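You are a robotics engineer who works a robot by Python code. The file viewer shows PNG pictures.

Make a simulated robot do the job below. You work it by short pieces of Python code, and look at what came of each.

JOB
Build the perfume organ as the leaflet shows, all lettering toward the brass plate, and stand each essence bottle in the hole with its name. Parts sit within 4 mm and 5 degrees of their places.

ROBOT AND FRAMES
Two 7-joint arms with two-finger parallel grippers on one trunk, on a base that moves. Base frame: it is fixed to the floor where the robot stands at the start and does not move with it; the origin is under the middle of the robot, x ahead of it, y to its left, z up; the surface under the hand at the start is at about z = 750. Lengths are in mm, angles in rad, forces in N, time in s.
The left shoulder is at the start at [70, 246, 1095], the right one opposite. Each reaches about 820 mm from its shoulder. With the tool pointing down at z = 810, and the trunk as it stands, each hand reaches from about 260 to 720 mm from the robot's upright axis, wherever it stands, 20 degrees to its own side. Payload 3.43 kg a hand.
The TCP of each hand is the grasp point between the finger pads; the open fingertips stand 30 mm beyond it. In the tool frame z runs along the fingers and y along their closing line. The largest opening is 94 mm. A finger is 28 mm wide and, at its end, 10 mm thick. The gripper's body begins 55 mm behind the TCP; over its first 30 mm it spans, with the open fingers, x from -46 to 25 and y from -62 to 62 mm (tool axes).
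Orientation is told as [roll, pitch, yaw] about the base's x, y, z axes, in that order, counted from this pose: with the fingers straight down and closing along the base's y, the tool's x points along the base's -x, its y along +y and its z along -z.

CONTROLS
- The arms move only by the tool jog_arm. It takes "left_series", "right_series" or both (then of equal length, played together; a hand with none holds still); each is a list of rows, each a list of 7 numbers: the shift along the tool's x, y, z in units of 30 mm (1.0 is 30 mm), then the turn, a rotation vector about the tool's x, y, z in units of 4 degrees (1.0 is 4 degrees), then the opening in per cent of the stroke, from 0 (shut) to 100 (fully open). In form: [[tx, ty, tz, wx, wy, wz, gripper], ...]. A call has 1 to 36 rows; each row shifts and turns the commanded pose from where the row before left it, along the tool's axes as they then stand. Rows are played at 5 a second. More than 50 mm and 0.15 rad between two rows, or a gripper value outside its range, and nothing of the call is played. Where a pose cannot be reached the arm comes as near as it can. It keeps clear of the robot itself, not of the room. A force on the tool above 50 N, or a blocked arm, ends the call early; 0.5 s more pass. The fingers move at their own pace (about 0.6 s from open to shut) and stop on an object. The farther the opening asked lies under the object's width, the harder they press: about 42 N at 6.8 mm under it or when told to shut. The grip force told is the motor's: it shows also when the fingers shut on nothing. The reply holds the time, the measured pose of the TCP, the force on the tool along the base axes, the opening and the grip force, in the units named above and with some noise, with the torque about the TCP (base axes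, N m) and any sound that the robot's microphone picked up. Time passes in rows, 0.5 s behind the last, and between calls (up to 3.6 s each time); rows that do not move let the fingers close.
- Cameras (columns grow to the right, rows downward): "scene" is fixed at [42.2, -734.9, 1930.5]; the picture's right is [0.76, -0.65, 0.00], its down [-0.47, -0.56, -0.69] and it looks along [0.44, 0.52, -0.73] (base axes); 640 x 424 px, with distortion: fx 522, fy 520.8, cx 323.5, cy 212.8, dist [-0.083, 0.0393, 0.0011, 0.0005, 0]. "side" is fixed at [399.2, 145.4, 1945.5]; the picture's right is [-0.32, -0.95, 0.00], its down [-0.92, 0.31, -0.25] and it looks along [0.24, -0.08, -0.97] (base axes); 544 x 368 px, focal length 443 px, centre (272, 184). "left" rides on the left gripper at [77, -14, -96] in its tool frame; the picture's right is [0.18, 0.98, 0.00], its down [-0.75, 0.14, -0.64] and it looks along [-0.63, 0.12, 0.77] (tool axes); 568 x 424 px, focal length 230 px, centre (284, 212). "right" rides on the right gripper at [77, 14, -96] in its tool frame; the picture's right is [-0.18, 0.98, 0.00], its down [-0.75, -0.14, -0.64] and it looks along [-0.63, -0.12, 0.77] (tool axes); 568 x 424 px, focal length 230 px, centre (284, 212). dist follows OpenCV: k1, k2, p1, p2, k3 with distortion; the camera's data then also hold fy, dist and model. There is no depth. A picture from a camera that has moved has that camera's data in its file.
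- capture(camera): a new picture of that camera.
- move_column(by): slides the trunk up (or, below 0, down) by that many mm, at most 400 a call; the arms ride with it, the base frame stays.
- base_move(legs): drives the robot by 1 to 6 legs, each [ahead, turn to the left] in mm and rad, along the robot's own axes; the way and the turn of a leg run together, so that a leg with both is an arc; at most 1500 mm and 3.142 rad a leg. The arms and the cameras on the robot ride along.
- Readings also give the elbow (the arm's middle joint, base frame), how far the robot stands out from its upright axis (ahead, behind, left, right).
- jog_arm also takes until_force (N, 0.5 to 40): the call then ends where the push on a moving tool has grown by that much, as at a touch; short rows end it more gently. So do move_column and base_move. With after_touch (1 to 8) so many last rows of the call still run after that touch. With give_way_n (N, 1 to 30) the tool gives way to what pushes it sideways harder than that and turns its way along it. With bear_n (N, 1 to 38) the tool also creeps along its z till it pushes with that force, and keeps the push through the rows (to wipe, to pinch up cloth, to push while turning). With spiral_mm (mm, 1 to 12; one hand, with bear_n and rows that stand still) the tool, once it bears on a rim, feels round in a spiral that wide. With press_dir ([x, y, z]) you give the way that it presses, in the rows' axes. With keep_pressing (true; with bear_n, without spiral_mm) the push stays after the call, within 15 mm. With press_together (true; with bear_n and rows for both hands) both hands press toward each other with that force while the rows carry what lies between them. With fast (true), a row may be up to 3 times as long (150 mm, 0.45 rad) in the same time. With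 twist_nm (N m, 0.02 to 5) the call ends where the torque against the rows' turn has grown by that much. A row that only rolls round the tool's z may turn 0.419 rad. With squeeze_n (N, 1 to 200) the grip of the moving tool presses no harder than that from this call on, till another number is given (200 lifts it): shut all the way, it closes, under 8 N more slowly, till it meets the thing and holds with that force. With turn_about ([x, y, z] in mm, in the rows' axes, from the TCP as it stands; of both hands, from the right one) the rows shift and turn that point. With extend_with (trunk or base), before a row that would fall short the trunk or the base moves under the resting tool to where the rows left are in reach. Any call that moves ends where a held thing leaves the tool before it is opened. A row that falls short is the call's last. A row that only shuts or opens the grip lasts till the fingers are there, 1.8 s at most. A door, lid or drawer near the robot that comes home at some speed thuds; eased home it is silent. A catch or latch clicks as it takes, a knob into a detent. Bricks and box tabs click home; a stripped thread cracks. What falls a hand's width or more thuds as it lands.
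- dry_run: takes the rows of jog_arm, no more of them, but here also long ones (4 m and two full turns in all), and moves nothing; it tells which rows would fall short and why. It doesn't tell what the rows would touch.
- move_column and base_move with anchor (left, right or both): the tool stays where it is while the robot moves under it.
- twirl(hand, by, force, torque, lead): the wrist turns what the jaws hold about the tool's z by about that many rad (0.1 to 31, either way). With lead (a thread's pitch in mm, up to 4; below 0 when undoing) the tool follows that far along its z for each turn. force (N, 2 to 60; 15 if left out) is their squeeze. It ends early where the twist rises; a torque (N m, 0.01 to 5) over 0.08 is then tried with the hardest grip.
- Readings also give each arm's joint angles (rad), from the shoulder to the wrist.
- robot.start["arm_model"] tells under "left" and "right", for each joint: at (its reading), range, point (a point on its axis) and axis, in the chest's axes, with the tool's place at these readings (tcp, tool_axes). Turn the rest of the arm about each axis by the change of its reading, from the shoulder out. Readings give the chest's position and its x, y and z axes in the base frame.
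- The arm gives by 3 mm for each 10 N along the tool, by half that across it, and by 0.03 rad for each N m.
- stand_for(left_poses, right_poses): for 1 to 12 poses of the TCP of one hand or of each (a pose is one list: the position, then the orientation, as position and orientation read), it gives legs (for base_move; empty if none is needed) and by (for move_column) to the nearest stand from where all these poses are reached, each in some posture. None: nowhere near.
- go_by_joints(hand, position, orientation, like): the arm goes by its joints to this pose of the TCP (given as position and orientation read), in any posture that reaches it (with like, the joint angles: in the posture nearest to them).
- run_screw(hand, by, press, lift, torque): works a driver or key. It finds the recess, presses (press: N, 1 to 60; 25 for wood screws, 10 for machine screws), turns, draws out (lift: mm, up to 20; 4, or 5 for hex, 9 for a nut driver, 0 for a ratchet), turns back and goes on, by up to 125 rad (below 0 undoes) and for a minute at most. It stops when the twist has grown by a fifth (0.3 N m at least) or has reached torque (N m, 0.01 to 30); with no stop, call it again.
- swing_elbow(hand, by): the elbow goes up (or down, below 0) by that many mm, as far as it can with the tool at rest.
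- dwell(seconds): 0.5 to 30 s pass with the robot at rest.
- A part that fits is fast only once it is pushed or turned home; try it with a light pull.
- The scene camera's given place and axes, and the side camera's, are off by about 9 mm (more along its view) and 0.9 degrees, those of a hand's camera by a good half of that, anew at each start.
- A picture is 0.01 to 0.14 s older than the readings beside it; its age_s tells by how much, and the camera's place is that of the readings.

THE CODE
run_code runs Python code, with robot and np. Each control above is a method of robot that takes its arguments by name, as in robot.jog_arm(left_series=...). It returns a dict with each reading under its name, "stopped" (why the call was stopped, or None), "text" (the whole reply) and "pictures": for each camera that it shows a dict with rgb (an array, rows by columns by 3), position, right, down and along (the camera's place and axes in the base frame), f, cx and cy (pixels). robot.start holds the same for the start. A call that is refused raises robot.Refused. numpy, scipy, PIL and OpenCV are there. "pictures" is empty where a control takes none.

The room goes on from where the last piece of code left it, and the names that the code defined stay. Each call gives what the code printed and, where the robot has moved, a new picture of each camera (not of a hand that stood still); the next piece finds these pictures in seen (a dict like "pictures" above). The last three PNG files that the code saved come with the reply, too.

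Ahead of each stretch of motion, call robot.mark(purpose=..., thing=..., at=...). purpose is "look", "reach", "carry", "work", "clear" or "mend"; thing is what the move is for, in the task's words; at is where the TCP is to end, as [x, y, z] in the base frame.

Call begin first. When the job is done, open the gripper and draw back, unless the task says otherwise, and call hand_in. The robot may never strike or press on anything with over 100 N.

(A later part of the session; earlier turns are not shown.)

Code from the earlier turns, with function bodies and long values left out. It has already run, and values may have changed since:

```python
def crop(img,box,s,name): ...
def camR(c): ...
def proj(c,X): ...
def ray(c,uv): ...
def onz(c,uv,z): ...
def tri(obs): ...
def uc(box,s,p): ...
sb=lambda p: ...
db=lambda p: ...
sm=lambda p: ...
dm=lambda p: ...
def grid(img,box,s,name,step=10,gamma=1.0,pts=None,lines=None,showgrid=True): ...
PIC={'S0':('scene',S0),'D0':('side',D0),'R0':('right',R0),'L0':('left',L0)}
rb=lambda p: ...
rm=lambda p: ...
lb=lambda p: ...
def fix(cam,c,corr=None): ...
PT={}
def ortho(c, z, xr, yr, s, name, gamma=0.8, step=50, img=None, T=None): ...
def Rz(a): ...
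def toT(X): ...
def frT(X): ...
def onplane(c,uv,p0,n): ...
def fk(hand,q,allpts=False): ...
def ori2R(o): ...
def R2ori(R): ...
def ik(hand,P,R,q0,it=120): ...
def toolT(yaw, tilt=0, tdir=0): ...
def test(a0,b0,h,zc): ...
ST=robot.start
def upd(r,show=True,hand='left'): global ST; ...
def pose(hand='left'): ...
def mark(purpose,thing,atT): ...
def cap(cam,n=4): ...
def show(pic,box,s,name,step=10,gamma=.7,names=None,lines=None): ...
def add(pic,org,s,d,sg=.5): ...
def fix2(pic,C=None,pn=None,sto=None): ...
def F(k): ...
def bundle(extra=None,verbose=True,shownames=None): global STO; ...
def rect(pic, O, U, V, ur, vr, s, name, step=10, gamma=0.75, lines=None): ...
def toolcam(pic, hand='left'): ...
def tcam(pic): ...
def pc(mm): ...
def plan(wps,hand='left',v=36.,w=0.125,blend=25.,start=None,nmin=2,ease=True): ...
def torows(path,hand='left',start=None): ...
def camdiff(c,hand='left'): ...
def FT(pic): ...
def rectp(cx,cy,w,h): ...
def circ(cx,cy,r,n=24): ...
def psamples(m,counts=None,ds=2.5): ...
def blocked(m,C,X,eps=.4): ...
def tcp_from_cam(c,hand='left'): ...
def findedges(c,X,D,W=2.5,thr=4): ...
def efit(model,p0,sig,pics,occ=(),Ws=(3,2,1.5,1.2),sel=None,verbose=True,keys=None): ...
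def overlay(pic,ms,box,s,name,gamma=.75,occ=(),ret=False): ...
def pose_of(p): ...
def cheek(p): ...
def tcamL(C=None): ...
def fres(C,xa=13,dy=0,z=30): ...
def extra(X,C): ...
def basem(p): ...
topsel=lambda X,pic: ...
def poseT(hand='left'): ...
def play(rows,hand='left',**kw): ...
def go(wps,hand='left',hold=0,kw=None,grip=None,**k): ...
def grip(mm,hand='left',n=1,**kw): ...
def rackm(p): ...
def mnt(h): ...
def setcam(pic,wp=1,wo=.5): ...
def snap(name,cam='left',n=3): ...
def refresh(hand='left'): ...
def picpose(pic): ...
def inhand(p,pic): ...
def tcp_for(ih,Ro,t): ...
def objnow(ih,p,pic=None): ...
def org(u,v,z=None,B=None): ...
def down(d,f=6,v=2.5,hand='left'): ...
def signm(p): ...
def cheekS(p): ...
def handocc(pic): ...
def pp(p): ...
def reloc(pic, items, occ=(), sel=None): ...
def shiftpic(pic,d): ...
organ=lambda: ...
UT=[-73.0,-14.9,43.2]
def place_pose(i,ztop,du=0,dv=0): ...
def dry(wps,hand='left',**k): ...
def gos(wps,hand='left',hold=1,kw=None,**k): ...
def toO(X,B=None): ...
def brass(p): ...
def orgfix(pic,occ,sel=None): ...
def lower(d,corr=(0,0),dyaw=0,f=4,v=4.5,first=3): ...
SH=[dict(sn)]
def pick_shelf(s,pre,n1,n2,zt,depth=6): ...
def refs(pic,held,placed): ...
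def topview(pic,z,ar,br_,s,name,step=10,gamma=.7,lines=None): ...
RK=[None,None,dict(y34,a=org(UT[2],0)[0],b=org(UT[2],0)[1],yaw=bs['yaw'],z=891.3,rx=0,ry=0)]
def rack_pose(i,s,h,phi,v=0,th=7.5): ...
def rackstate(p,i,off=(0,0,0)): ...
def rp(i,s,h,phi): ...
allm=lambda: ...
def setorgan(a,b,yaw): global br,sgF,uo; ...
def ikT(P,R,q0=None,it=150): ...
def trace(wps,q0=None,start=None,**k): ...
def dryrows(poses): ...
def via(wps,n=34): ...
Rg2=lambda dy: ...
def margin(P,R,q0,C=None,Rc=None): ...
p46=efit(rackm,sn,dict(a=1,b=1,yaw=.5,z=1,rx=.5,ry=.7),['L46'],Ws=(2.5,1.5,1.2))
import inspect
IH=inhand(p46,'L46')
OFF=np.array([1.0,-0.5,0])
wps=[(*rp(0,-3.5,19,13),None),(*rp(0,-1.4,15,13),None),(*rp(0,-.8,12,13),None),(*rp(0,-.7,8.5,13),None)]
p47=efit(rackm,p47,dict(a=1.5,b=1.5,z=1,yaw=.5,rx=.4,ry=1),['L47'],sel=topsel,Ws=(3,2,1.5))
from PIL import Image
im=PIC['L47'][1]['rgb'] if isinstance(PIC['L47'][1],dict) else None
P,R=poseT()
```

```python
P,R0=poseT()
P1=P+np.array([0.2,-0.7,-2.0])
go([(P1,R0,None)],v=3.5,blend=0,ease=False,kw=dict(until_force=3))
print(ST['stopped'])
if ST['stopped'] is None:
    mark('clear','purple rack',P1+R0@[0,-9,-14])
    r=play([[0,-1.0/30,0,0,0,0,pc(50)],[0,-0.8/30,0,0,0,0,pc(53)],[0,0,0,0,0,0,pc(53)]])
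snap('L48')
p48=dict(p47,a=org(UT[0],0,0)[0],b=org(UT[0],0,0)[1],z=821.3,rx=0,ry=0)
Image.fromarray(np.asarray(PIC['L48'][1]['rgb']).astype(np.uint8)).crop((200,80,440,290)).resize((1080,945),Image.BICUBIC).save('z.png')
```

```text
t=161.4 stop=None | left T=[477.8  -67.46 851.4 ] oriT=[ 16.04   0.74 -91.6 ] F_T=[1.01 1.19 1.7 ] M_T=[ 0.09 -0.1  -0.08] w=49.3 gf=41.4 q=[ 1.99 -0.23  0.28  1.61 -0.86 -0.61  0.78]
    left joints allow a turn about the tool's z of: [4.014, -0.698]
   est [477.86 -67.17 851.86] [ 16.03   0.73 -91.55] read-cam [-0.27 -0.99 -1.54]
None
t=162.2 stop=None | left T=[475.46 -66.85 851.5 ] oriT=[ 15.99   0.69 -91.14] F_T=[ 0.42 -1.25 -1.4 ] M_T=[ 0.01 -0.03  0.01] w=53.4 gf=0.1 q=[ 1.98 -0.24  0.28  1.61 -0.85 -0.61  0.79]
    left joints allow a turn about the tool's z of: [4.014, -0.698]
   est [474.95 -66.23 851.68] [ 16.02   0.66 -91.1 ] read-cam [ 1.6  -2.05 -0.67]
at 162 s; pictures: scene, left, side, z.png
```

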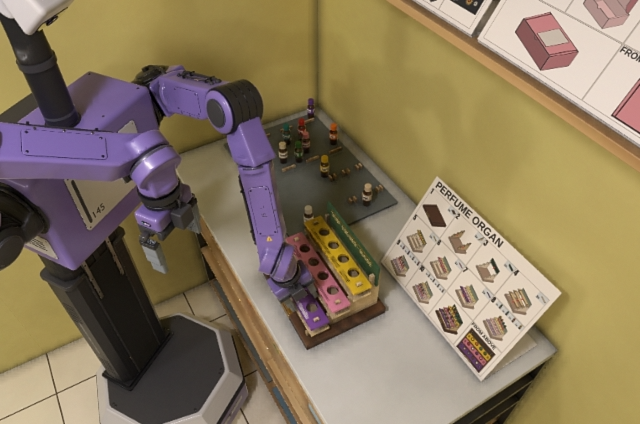

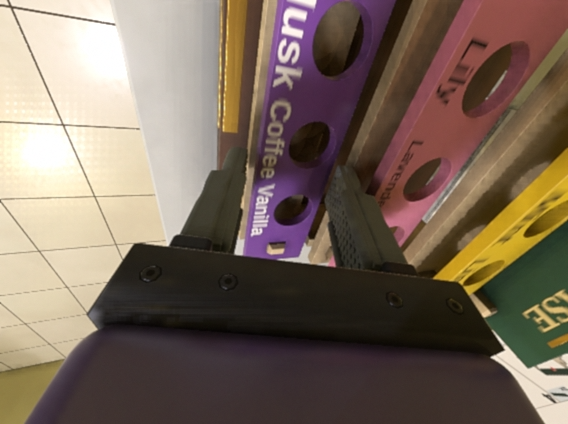

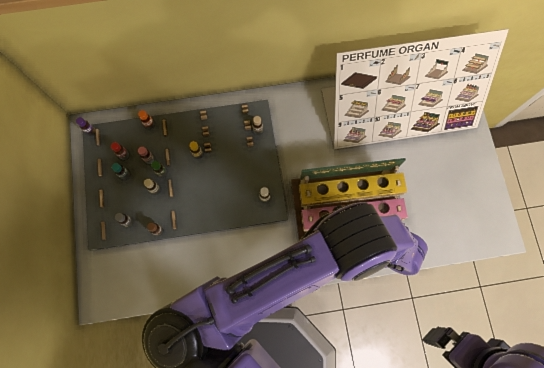

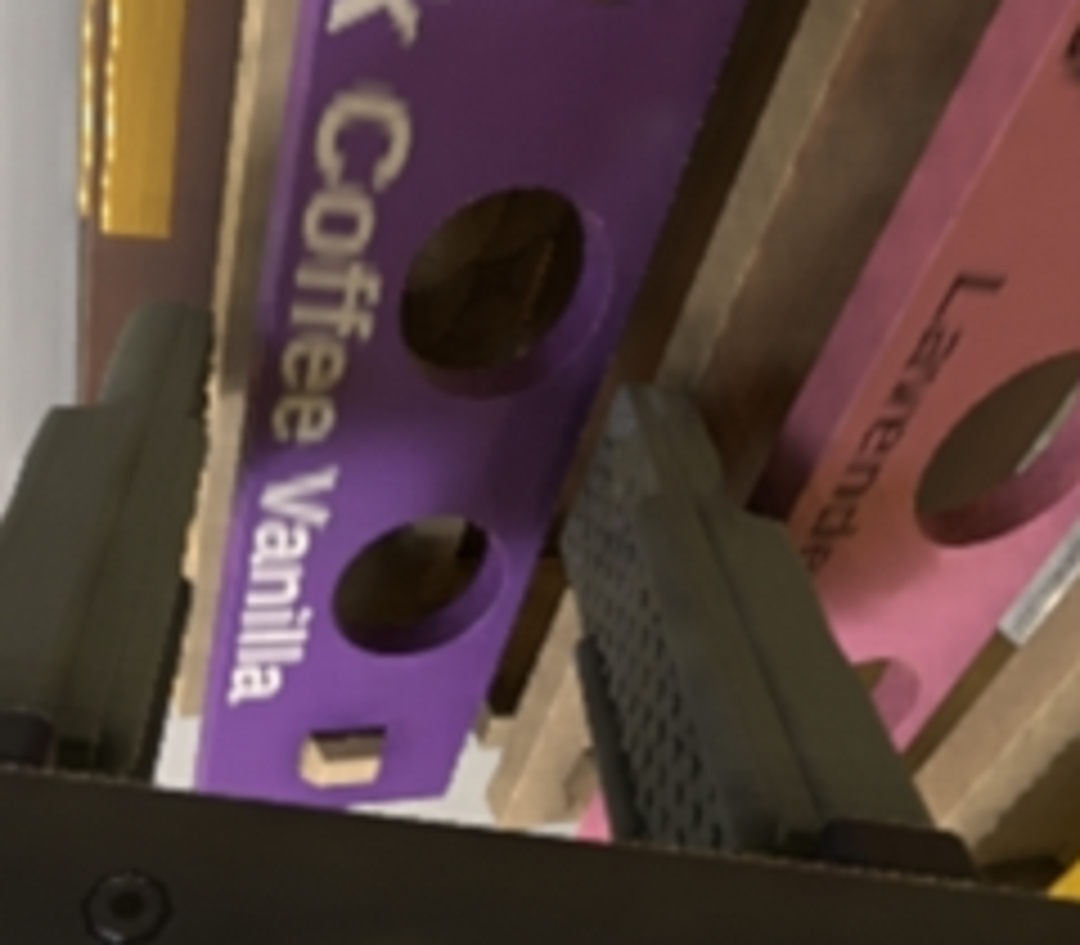

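```python
p48=efit(rackm,p48,dict(a=2,b=1.5,z=2,yaw=.7,rx=1,ry=2),['L48'],sel=topsel,Ws=(3,2,1.5)); rackstate(p48,0,OFF)
refs('L48',p48,[SH[0],SH[1],SH[2],RK[1],RK[2]])
snap('S13','scene',6); snap('D6','side',6)
Image.fromarray(np.asarray(PIC['S13'][1]['rgb']).astype(np.uint8)).crop((260,90,400,240)).resize((1120,1200),Image.BICUBIC).save('z2.png')
Image.fromarray(np.asarray(PIC['D6'][1]['rgb']).astype(np.uint8)).crop((65,95,295,255)).resize((1380,960),Image.BICUBIC).save('z.png')
print({k:toT(v) for k,v in PT.items()})
print([k for k in PIC])
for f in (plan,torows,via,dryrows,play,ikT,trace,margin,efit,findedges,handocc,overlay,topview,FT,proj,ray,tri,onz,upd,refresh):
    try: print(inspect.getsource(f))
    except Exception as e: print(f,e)
```

```text
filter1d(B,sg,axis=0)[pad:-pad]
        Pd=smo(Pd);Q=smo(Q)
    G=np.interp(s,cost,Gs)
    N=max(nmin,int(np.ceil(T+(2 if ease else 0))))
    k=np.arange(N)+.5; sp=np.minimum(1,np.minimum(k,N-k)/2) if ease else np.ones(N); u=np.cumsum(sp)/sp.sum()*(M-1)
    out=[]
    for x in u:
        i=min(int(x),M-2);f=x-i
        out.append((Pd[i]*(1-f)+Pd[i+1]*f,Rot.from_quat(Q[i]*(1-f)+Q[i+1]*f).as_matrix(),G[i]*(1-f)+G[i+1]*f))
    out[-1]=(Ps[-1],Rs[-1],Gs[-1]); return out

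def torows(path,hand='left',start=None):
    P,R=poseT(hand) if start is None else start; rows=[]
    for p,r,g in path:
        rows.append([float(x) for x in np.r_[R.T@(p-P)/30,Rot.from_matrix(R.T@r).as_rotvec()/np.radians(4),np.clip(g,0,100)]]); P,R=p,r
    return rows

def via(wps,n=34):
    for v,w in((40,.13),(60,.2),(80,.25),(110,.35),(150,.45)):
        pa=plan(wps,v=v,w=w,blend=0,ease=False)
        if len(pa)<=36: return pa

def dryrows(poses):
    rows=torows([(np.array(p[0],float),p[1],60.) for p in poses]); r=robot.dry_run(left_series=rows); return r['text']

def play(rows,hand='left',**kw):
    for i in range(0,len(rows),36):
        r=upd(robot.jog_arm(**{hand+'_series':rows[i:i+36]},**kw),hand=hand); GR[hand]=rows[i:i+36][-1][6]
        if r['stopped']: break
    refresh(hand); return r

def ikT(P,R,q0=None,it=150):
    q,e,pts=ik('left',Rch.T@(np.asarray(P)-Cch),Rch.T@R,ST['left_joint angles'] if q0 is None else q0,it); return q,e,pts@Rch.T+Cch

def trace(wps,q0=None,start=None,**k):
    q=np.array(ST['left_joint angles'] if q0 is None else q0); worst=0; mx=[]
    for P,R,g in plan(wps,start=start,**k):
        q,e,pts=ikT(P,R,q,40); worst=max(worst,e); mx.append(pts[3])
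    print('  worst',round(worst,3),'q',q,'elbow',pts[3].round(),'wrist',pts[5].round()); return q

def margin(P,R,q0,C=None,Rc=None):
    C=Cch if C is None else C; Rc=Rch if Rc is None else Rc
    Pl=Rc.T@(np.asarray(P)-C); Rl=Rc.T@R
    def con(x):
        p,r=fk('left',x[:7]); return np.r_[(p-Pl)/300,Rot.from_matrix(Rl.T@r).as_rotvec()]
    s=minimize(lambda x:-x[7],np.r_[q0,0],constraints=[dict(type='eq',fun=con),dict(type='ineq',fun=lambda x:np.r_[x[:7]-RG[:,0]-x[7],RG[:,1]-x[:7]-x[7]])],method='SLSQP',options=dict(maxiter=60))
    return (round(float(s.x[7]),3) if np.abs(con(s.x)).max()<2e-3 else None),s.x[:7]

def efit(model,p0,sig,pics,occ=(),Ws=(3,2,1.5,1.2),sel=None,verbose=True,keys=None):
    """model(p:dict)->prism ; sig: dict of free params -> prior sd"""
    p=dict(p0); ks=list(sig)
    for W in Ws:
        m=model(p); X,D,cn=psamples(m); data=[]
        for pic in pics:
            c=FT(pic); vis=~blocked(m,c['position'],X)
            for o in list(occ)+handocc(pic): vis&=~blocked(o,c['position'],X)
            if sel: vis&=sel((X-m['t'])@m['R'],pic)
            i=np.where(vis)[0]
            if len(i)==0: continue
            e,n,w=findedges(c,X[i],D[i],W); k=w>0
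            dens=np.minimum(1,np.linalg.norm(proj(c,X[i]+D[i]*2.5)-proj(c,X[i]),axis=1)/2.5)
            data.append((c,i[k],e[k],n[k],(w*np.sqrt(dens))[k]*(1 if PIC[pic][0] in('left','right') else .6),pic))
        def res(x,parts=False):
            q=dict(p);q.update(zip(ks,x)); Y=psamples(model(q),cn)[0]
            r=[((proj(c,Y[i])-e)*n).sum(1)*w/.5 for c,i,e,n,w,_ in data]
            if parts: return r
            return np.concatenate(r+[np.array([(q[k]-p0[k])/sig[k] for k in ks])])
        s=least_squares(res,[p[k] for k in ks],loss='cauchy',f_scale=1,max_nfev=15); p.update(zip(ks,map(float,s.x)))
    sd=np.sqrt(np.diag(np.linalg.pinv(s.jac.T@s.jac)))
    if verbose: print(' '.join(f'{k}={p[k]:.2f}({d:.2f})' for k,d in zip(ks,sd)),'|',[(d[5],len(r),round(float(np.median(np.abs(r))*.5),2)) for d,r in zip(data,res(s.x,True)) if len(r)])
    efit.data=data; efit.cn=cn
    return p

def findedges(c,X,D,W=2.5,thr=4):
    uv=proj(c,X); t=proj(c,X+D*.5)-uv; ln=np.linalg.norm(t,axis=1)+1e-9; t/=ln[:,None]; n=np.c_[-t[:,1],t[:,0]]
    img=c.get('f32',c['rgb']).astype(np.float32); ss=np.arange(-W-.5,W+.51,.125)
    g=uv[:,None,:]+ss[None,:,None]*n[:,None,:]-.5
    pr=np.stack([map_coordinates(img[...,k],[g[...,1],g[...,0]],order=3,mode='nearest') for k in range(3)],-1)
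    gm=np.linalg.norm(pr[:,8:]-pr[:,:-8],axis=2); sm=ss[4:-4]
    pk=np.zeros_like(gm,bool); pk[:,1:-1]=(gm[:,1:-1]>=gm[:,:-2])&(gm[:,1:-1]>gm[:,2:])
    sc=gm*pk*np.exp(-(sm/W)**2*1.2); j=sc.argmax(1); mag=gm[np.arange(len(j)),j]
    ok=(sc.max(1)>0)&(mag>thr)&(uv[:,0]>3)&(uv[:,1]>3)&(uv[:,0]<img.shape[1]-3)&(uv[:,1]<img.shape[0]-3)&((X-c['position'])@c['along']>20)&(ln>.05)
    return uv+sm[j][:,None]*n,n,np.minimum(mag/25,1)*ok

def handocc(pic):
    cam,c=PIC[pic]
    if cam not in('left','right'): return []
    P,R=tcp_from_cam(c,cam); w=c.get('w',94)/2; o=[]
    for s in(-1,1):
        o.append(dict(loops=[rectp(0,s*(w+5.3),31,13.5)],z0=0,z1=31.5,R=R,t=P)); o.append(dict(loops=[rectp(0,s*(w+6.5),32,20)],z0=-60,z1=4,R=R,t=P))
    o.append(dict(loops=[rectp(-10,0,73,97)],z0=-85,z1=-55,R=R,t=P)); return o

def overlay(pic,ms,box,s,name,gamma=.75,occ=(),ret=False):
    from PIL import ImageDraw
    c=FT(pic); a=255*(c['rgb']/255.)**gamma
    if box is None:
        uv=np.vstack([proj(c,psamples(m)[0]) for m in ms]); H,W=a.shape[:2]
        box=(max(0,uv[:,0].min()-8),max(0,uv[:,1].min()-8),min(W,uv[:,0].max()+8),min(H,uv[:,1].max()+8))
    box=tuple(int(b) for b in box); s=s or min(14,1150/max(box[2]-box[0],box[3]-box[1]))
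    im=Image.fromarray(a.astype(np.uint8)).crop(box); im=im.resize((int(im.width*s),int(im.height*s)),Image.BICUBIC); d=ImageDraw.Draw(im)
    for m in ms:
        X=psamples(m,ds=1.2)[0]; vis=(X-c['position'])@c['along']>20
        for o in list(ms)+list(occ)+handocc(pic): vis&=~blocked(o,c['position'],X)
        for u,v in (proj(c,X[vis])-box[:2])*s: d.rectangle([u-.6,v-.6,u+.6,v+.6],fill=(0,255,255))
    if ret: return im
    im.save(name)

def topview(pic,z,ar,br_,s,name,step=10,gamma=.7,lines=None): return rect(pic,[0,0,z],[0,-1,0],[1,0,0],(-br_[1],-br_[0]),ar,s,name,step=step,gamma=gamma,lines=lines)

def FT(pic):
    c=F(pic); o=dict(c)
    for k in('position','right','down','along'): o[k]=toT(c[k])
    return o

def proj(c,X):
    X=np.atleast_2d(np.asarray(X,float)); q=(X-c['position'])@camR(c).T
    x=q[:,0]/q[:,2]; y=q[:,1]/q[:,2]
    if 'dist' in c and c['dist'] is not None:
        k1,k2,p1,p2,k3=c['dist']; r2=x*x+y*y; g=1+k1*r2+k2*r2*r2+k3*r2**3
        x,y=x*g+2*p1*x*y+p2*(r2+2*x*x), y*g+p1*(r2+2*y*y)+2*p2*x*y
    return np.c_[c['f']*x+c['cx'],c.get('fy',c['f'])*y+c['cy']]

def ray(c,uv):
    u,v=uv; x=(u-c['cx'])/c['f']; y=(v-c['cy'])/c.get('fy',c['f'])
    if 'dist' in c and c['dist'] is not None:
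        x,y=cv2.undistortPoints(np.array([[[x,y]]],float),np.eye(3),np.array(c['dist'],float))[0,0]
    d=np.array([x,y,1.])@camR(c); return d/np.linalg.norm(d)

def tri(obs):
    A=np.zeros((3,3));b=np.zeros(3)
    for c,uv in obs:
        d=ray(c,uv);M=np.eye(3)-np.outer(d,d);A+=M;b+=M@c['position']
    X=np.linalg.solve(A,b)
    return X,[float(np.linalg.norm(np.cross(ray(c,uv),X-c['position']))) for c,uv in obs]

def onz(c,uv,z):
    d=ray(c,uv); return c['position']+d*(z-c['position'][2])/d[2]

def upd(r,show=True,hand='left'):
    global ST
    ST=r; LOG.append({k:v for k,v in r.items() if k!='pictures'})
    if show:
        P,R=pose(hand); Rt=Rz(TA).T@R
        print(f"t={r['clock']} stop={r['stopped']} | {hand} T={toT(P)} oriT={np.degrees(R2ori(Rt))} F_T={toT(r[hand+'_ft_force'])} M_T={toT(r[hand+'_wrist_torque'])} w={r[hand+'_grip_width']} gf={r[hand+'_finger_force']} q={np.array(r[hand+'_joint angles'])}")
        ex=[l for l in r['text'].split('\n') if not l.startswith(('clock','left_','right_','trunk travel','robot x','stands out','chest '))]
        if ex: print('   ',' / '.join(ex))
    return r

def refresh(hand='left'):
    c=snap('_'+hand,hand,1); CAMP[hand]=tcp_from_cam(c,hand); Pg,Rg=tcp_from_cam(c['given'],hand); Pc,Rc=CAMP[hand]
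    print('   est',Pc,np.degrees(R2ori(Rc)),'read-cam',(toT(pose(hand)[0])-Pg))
at 162 s; pictures: z2.png, z.png
```

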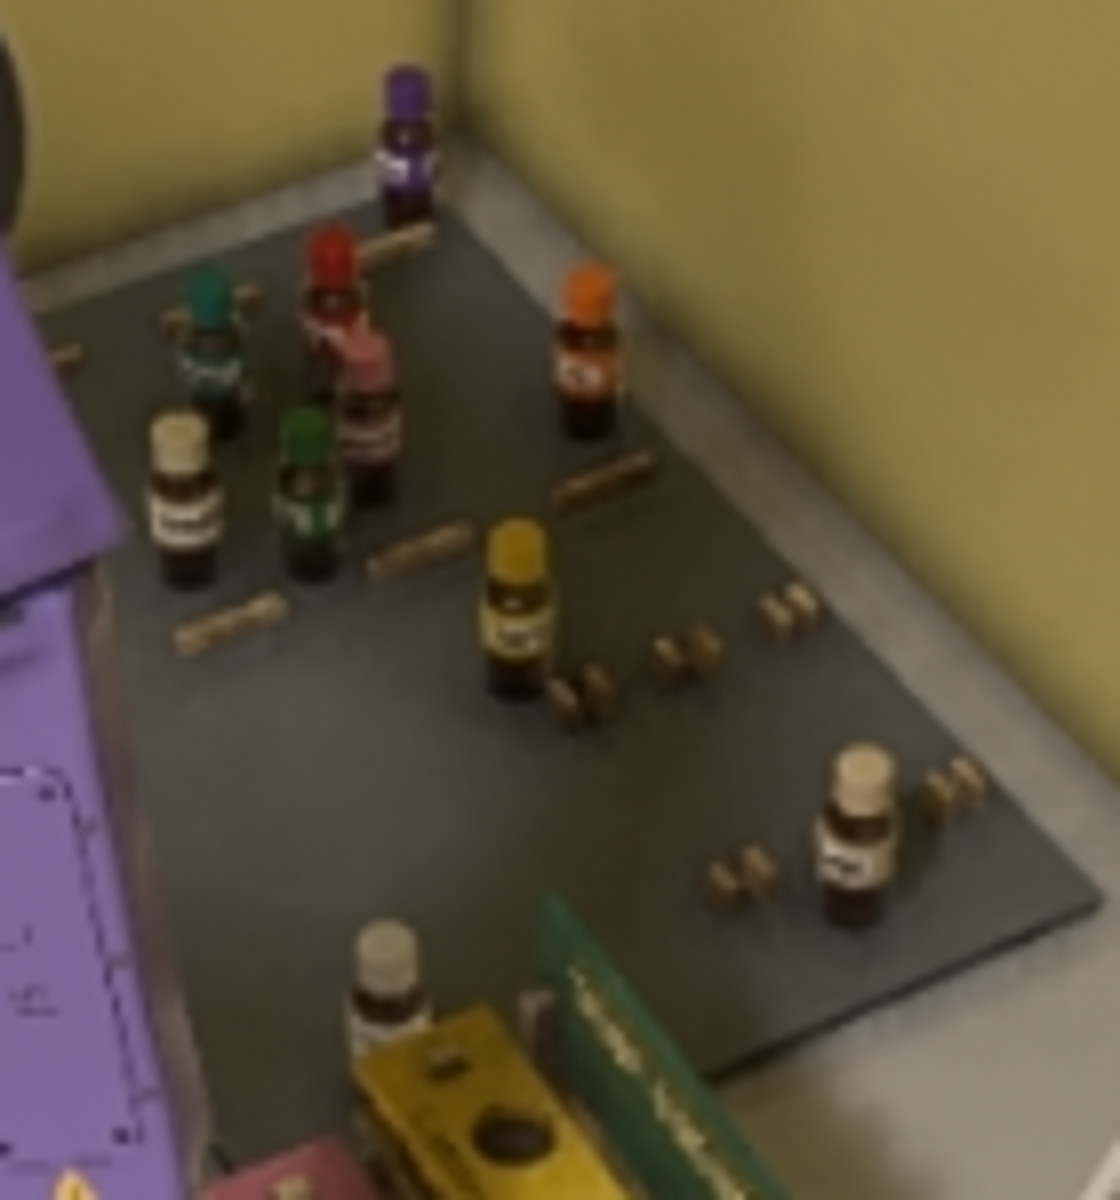

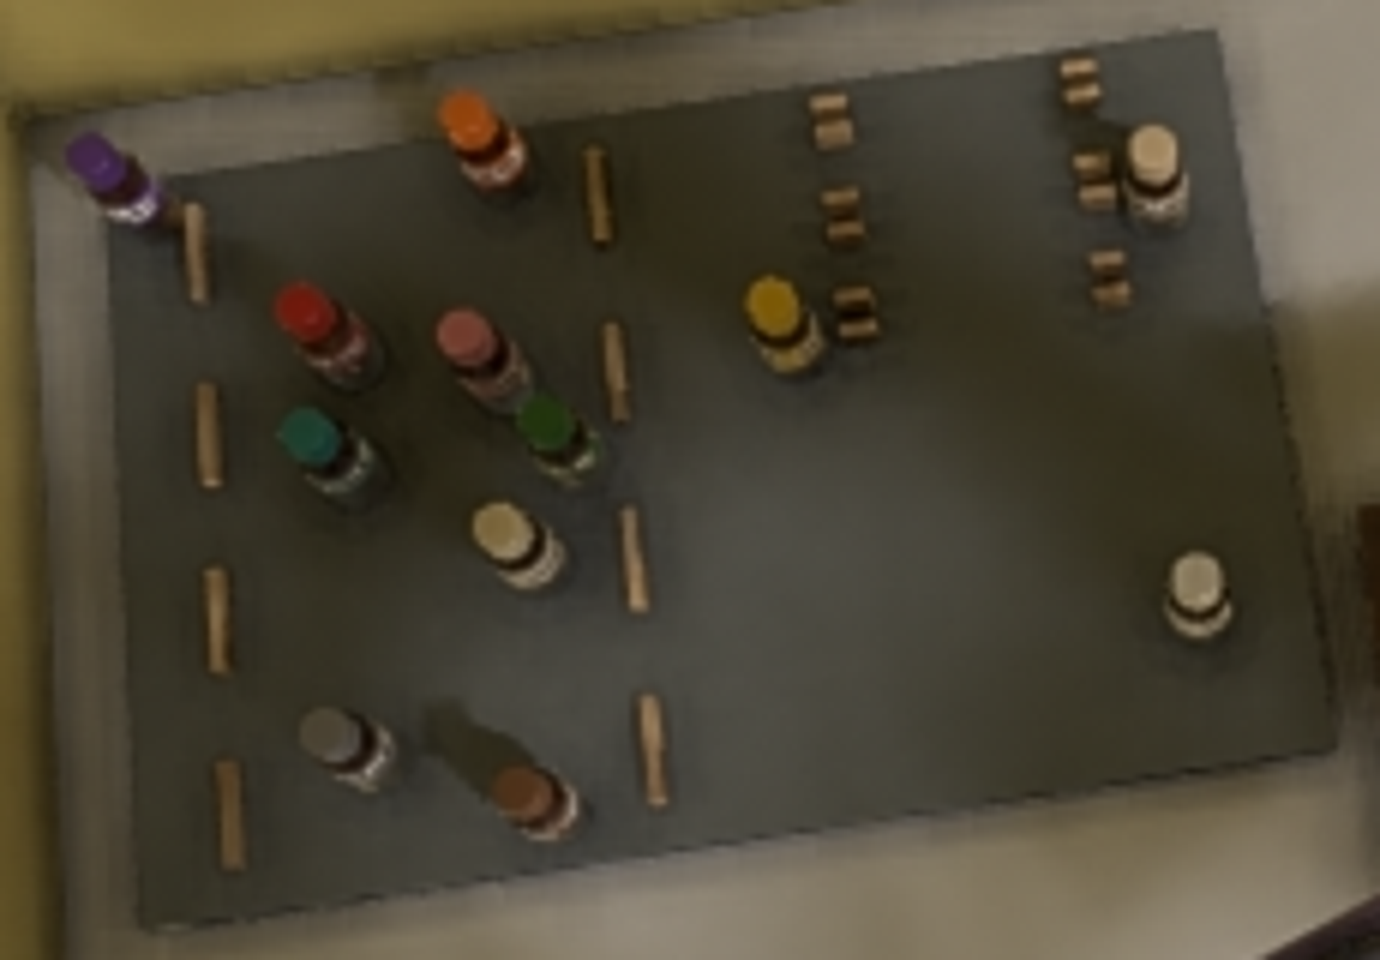

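```python
rackstate(p48,0,OFF); print(p48)
refs('L48',p48,[SH[0],SH[1],SH[2],RK[1],RK[2]])
print({k:toT(v).round(1) for k,v in PT.items()})
for k in PIC:
    if PIC[k][0] in('left','right') and not k.startswith('_'):
        c=FT(k); print(k,PIC[k][0],c['position'].round(),c['along'].round(2),end=' | ')
print([k for k in PIC if PIC[k][0] not in('left','right')])
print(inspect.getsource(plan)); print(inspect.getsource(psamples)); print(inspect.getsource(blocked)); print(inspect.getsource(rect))
```

```text
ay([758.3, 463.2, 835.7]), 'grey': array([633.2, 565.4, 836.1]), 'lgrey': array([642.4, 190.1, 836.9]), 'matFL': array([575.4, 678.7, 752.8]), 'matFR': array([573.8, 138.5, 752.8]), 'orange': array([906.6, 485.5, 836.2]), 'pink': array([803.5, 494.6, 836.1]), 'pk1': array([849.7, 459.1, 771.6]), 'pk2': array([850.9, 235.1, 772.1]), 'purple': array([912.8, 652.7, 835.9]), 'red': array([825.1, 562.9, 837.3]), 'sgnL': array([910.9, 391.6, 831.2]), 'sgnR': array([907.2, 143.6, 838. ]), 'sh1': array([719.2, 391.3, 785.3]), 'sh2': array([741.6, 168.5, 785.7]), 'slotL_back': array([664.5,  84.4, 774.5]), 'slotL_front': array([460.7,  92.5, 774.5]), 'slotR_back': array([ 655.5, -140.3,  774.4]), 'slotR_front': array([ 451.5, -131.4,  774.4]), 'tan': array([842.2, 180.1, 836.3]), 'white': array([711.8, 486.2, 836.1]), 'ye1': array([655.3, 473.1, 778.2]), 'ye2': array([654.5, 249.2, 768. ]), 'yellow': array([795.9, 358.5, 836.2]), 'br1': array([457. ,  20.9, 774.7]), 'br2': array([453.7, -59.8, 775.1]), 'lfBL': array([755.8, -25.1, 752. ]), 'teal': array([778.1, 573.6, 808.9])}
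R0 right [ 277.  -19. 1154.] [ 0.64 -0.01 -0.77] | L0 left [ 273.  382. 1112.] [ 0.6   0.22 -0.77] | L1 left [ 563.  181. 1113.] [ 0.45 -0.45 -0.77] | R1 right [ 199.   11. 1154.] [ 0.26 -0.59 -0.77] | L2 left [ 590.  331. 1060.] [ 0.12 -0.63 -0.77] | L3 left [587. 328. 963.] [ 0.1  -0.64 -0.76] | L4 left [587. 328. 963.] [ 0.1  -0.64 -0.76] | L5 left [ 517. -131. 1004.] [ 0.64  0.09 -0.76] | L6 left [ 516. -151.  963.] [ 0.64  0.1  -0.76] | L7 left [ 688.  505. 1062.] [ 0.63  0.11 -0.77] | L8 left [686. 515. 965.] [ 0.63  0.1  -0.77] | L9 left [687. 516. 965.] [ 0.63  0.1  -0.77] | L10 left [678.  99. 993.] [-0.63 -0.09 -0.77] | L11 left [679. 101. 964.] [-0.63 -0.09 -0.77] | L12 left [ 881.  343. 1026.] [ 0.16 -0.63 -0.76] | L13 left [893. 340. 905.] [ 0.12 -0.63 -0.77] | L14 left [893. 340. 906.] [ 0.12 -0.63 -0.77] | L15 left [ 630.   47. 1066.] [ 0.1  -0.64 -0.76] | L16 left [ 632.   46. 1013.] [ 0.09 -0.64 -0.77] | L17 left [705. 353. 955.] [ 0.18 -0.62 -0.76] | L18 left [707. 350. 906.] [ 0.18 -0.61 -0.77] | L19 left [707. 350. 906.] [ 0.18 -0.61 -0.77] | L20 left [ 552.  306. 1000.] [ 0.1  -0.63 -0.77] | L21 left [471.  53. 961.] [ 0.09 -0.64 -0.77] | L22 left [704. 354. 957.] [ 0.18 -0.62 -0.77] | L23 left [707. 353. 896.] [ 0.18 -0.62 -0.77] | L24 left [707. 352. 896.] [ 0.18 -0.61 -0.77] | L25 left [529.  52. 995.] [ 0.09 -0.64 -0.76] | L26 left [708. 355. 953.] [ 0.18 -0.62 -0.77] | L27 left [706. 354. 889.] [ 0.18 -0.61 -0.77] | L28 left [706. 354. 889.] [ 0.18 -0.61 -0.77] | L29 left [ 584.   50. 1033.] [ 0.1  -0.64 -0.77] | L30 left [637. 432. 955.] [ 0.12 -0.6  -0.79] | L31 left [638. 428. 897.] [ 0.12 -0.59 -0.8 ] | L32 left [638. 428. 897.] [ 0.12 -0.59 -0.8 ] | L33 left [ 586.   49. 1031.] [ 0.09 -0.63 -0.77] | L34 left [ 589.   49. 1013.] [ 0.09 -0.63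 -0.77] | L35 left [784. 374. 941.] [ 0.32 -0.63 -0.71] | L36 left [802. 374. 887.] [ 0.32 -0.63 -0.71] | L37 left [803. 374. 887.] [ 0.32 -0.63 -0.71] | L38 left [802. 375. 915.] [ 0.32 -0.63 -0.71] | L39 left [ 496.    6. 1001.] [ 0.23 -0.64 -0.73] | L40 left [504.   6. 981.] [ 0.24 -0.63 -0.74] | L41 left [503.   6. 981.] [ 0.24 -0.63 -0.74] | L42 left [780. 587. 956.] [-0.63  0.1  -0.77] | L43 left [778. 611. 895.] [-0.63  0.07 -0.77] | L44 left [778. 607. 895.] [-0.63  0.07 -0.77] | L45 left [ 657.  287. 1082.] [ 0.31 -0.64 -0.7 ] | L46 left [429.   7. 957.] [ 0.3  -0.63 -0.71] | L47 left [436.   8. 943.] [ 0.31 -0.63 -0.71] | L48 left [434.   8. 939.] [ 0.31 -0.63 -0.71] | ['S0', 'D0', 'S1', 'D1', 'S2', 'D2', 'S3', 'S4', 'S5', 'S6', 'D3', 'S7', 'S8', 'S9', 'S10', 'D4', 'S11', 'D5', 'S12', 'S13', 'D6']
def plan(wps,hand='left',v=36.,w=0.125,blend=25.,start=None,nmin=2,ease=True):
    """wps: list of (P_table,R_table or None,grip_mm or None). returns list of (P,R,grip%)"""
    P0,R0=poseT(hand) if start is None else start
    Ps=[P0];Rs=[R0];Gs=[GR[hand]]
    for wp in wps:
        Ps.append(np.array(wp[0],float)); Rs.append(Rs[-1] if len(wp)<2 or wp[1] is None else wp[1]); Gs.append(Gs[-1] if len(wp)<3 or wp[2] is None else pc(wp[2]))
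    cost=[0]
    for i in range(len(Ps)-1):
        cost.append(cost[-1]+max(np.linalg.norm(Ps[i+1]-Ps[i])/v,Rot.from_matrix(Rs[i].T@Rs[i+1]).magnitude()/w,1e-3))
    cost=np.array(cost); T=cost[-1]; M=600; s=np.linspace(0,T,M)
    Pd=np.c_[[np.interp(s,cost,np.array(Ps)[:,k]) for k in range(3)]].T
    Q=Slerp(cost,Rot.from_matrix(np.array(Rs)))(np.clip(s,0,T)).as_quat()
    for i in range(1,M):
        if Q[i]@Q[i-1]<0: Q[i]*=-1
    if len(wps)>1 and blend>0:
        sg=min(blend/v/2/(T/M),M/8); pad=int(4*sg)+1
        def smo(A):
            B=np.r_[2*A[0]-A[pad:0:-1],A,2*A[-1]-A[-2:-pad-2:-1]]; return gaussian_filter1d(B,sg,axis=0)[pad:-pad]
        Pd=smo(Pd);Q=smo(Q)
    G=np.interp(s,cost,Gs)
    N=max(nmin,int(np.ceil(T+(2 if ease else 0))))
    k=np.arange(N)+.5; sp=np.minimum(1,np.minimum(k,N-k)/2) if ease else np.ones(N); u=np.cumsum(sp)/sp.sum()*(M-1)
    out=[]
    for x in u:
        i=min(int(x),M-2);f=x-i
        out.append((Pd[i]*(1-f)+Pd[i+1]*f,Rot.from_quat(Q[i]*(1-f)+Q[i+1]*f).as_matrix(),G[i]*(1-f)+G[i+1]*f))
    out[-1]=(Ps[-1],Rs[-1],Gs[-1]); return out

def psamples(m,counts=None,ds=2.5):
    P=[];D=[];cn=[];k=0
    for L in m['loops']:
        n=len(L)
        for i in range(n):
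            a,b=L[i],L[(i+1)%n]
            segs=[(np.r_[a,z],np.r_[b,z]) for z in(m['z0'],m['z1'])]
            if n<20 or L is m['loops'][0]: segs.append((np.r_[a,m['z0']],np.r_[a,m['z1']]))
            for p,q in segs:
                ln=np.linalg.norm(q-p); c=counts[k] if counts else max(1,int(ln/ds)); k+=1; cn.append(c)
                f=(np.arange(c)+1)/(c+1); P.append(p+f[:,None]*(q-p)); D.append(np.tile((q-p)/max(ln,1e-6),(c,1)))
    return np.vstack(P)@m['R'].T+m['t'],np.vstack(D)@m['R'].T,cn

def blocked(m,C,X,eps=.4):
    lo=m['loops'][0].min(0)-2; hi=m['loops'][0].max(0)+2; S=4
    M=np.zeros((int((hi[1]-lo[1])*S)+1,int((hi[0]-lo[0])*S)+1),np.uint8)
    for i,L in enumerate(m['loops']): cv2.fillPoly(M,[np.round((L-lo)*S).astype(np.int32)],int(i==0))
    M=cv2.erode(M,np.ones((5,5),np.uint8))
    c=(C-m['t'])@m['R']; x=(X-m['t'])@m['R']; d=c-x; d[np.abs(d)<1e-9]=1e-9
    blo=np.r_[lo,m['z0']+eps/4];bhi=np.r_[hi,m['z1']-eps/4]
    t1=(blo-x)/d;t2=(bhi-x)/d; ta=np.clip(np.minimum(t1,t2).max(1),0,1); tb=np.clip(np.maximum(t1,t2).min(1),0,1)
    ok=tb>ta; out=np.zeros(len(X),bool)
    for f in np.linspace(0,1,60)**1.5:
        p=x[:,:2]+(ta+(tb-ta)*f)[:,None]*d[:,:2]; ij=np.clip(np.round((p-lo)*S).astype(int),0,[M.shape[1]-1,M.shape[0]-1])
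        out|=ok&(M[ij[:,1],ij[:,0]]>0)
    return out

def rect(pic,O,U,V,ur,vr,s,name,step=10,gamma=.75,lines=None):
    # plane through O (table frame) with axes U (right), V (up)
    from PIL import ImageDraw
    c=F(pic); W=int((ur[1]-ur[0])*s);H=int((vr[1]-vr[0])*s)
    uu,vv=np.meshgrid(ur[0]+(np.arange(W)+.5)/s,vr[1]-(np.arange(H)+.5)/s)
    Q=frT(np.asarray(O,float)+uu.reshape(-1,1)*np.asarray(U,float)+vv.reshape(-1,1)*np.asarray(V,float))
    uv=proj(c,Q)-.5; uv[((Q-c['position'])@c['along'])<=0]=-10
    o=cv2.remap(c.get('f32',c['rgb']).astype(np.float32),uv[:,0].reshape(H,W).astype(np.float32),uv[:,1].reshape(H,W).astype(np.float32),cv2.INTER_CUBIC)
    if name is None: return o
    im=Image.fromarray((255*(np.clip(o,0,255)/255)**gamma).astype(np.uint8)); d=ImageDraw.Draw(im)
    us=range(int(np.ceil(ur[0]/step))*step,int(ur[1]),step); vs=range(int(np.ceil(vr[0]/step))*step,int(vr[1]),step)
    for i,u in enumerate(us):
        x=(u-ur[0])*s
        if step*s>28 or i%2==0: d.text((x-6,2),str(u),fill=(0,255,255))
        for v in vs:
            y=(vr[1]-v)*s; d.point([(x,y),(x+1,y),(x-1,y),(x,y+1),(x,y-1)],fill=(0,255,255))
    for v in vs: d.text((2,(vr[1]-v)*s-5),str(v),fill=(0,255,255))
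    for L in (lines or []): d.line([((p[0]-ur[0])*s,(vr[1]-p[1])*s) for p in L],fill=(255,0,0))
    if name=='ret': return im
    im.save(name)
at 162 s; pictures: none, as the robot has not moved
```

```python
rackstate(p48,0,OFF)
refs('L48',p48,[SH[0],SH[1],SH[2],RK[1],RK[2]])
def sheet(names,file,s=1.0,cols=2,gamma=.75):
    ims=[Image.fromarray((255*(np.clip(PIC[n][1].get('f32',PIC[n][1]['rgb']),0,255)/255.)**gamma).astype(np.uint8)) for n in names]
    W,H=int(568*s),int(424*s); o=Image.new('RGB',(W*cols,H*((len(ims)+cols-1)//cols)))
    for i,im in enumerate(ims): o.paste(im.resize((W,H),Image.BICUBIC),((i%cols)*W,(i//cols)*H))
    o.save(file)
sheet(['L7','L8','L42','L43'],'a.png',1.3); sheet(['L13','L18','L31','L36'],'b.png',1.3); sheet(['L0','L2','L12','L45'],'c.png',1.3)
```

```text
s,v,h [0.59 0.54 0.84] dyaw 0.16 rx 0.1 phi 4.35
  ref 0 44 seen-known 0.04 0.0 0.08
  ref 1 32 seen-known -0.0 0.0 0.98
  ref 2 53 seen-known 1.11 0.0 -0.08
  ref 3 44 seen-known 0.25 -0.53 -0.26
  ref 4 91 seen-known 2.36 -0.46 1.78
  brass db 0.74 10
  cheek du,dv 0.68 0.3 42
at 162 s; pictures: a.png, b.png, c.png
```

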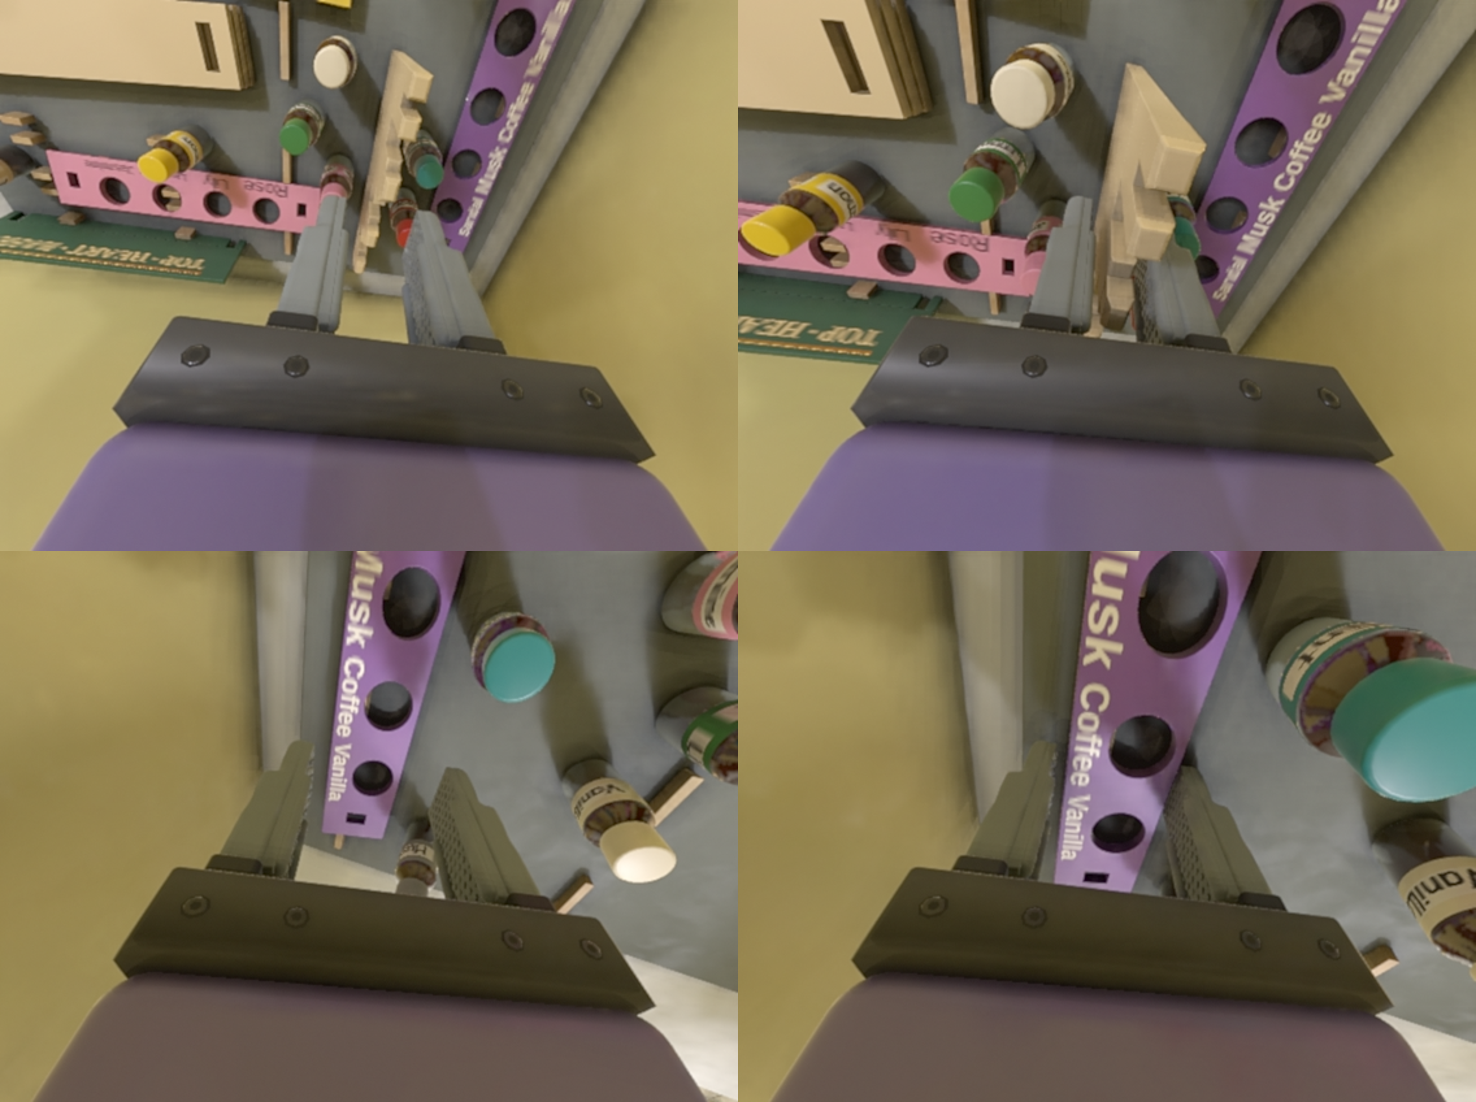

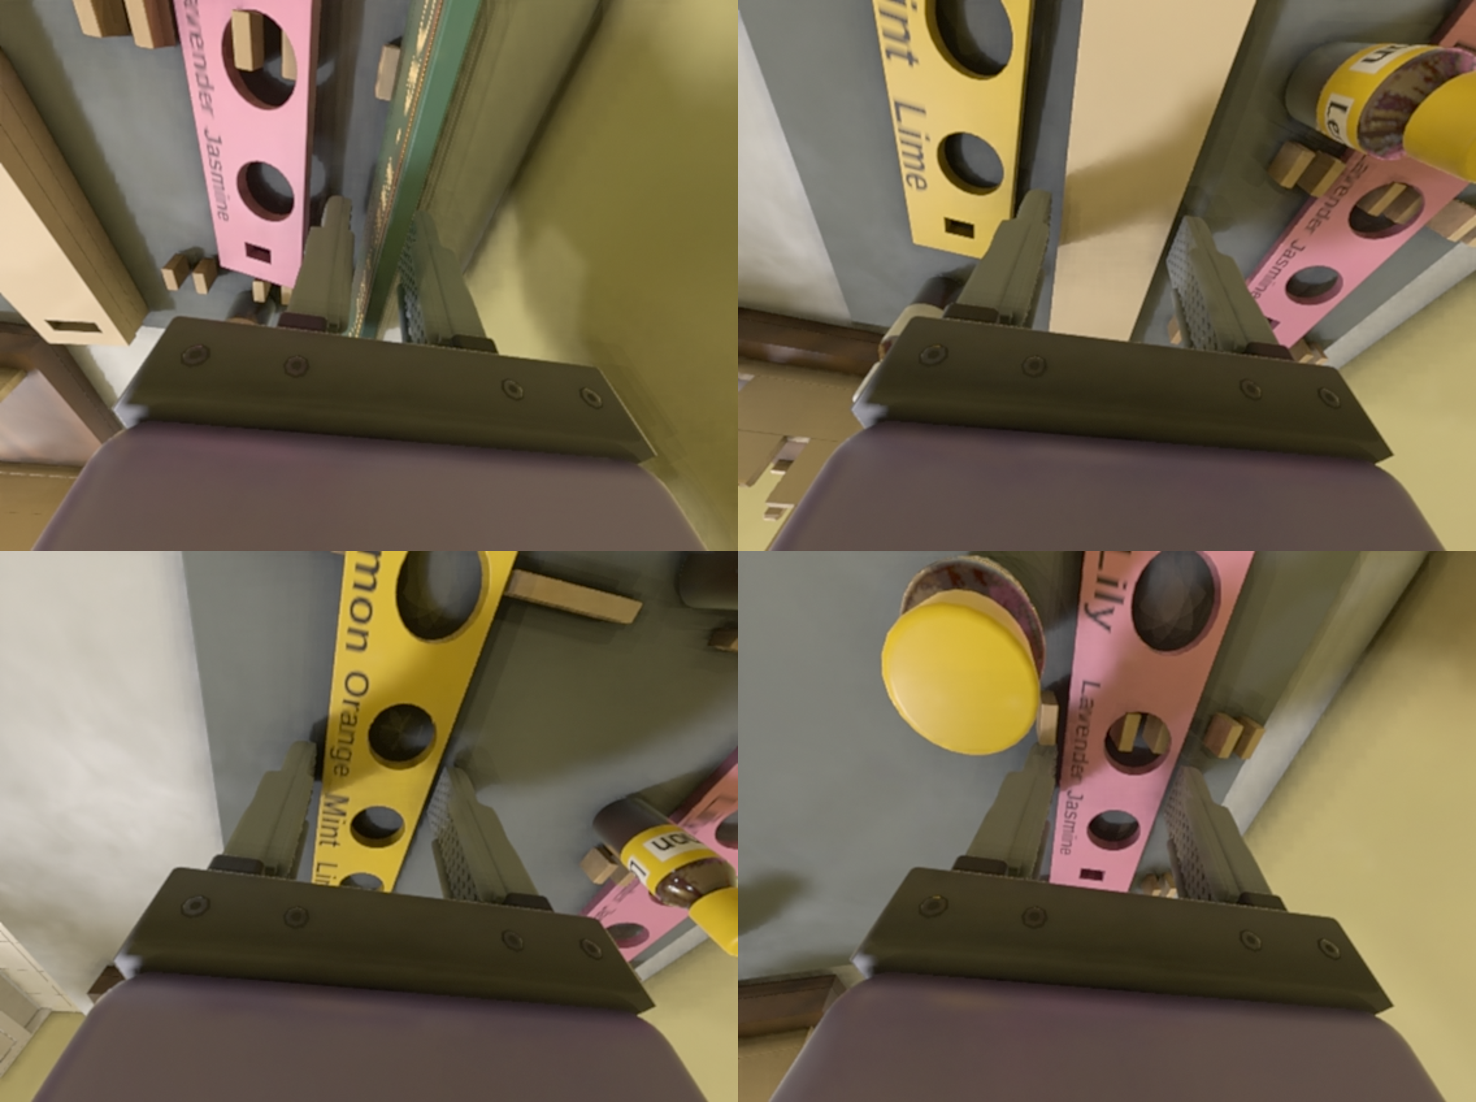

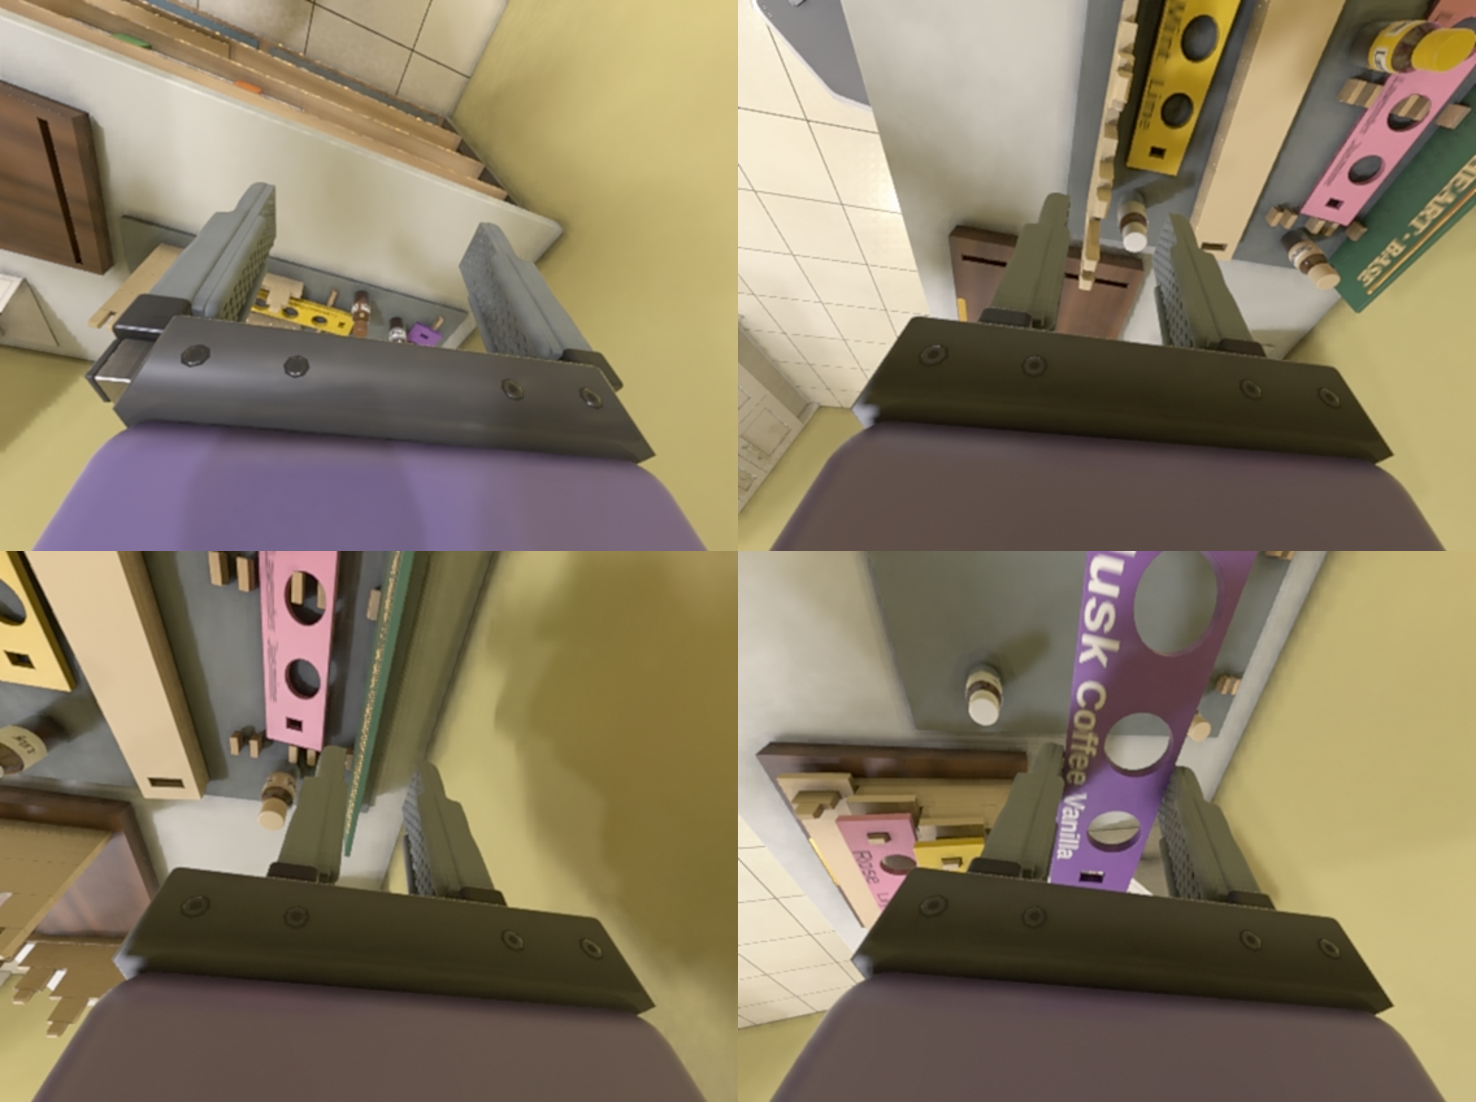

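```python
BT={'Lemon':(795.9,358.5),'Orange':(906.6,485.5),'Mint':(765,565),'Lime':(758.3,463.2),'Rose':(825.1,562.9),'Lily':(642.4,190.1),'Lavender':(912.8,652.7),'Jasmine':(803.5,494.6),'Sandal':(842.2,180.1),'Musk':(633.2,565.4),'Coffee':(597,488),'Vanilla':(711.8,486.2)}
def sideview(pic,ab,s=7):
    c=FT(pic); d=np.r_[ab,0]-c['position']; d[2]=0; d/=np.linalg.norm(d); U=np.array([d[1],-d[0],0])
    return rect(pic,np.r_[ab,0],U,[0,0,1],(-22,22),(745,850),s,'ret',step=5)
def row(ims,file):
    o=Image.new('RGB',(sum(i.width for i in ims),max(i.height for i in ims))); x=0
    for i in ims: o.paste(i,(x,0)); x+=i.width
    o.save(file)
row([sideview('L31',BT['Lemon']),sideview('L18',BT['Lemon']),sideview('L8',BT['Lemon']),sideview('L42',BT['Vanilla']),sideview('S13',BT['Lemon'])],'a.png')
def bpts(ab,z,r,n=72):
    t=np.arange(n)*2*np.pi/n; return np.c_[ab[0]+r*np.cos(t),ab[1]+r*np.sin(t),np.full(n,z)]
def bover(pic,ab,prof,s=6,pad=10):
    from PIL import ImageDraw
    c=FT(pic); U=[proj(c,bpts(ab,z,r)) for z,r in prof]; uv=np.vstack(U); H,W=c['rgb'].shape[:2]
    box=tuple(int(v) for v in (max(0,uv[:,0].min()-pad),max(0,uv[:,1].min()-pad),min(W,uv[:,0].max()+pad),min(H,uv[:,1].max()+pad)))
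    im=Image.fromarray((255*(np.clip(c.get('f32',c['rgb']),0,255)/255.)**.7).astype(np.uint8)).crop(box); s=min(s,600/max(im.size)); im=im.resize((int(im.width*s),int(im.height*s)),Image.BICUBIC); d=ImageDraw.Draw(im)
    for u,v in (uv-box[:2])*s: d.rectangle([u-.5,v-.5,u+.5,v+.5],fill=(0,255,255))
    return im
prof=[(836,10.5),(819,10.5),(808,13.5),(787,13.5),(759.5,13.5)]
row([bover('L31',BT['Lemon'],prof),bover('L18',BT['Lemon'],prof),bover('L36',BT['Lemon'],prof)],'b.png')
row([bover('L8',BT['Lemon'],prof),bover('L42',BT['Vanilla'],prof),bover('L8',BT['Lime'],prof)],'c.png')
```

```text
at 162 s; pictures: a.png, b.png, c.png
```

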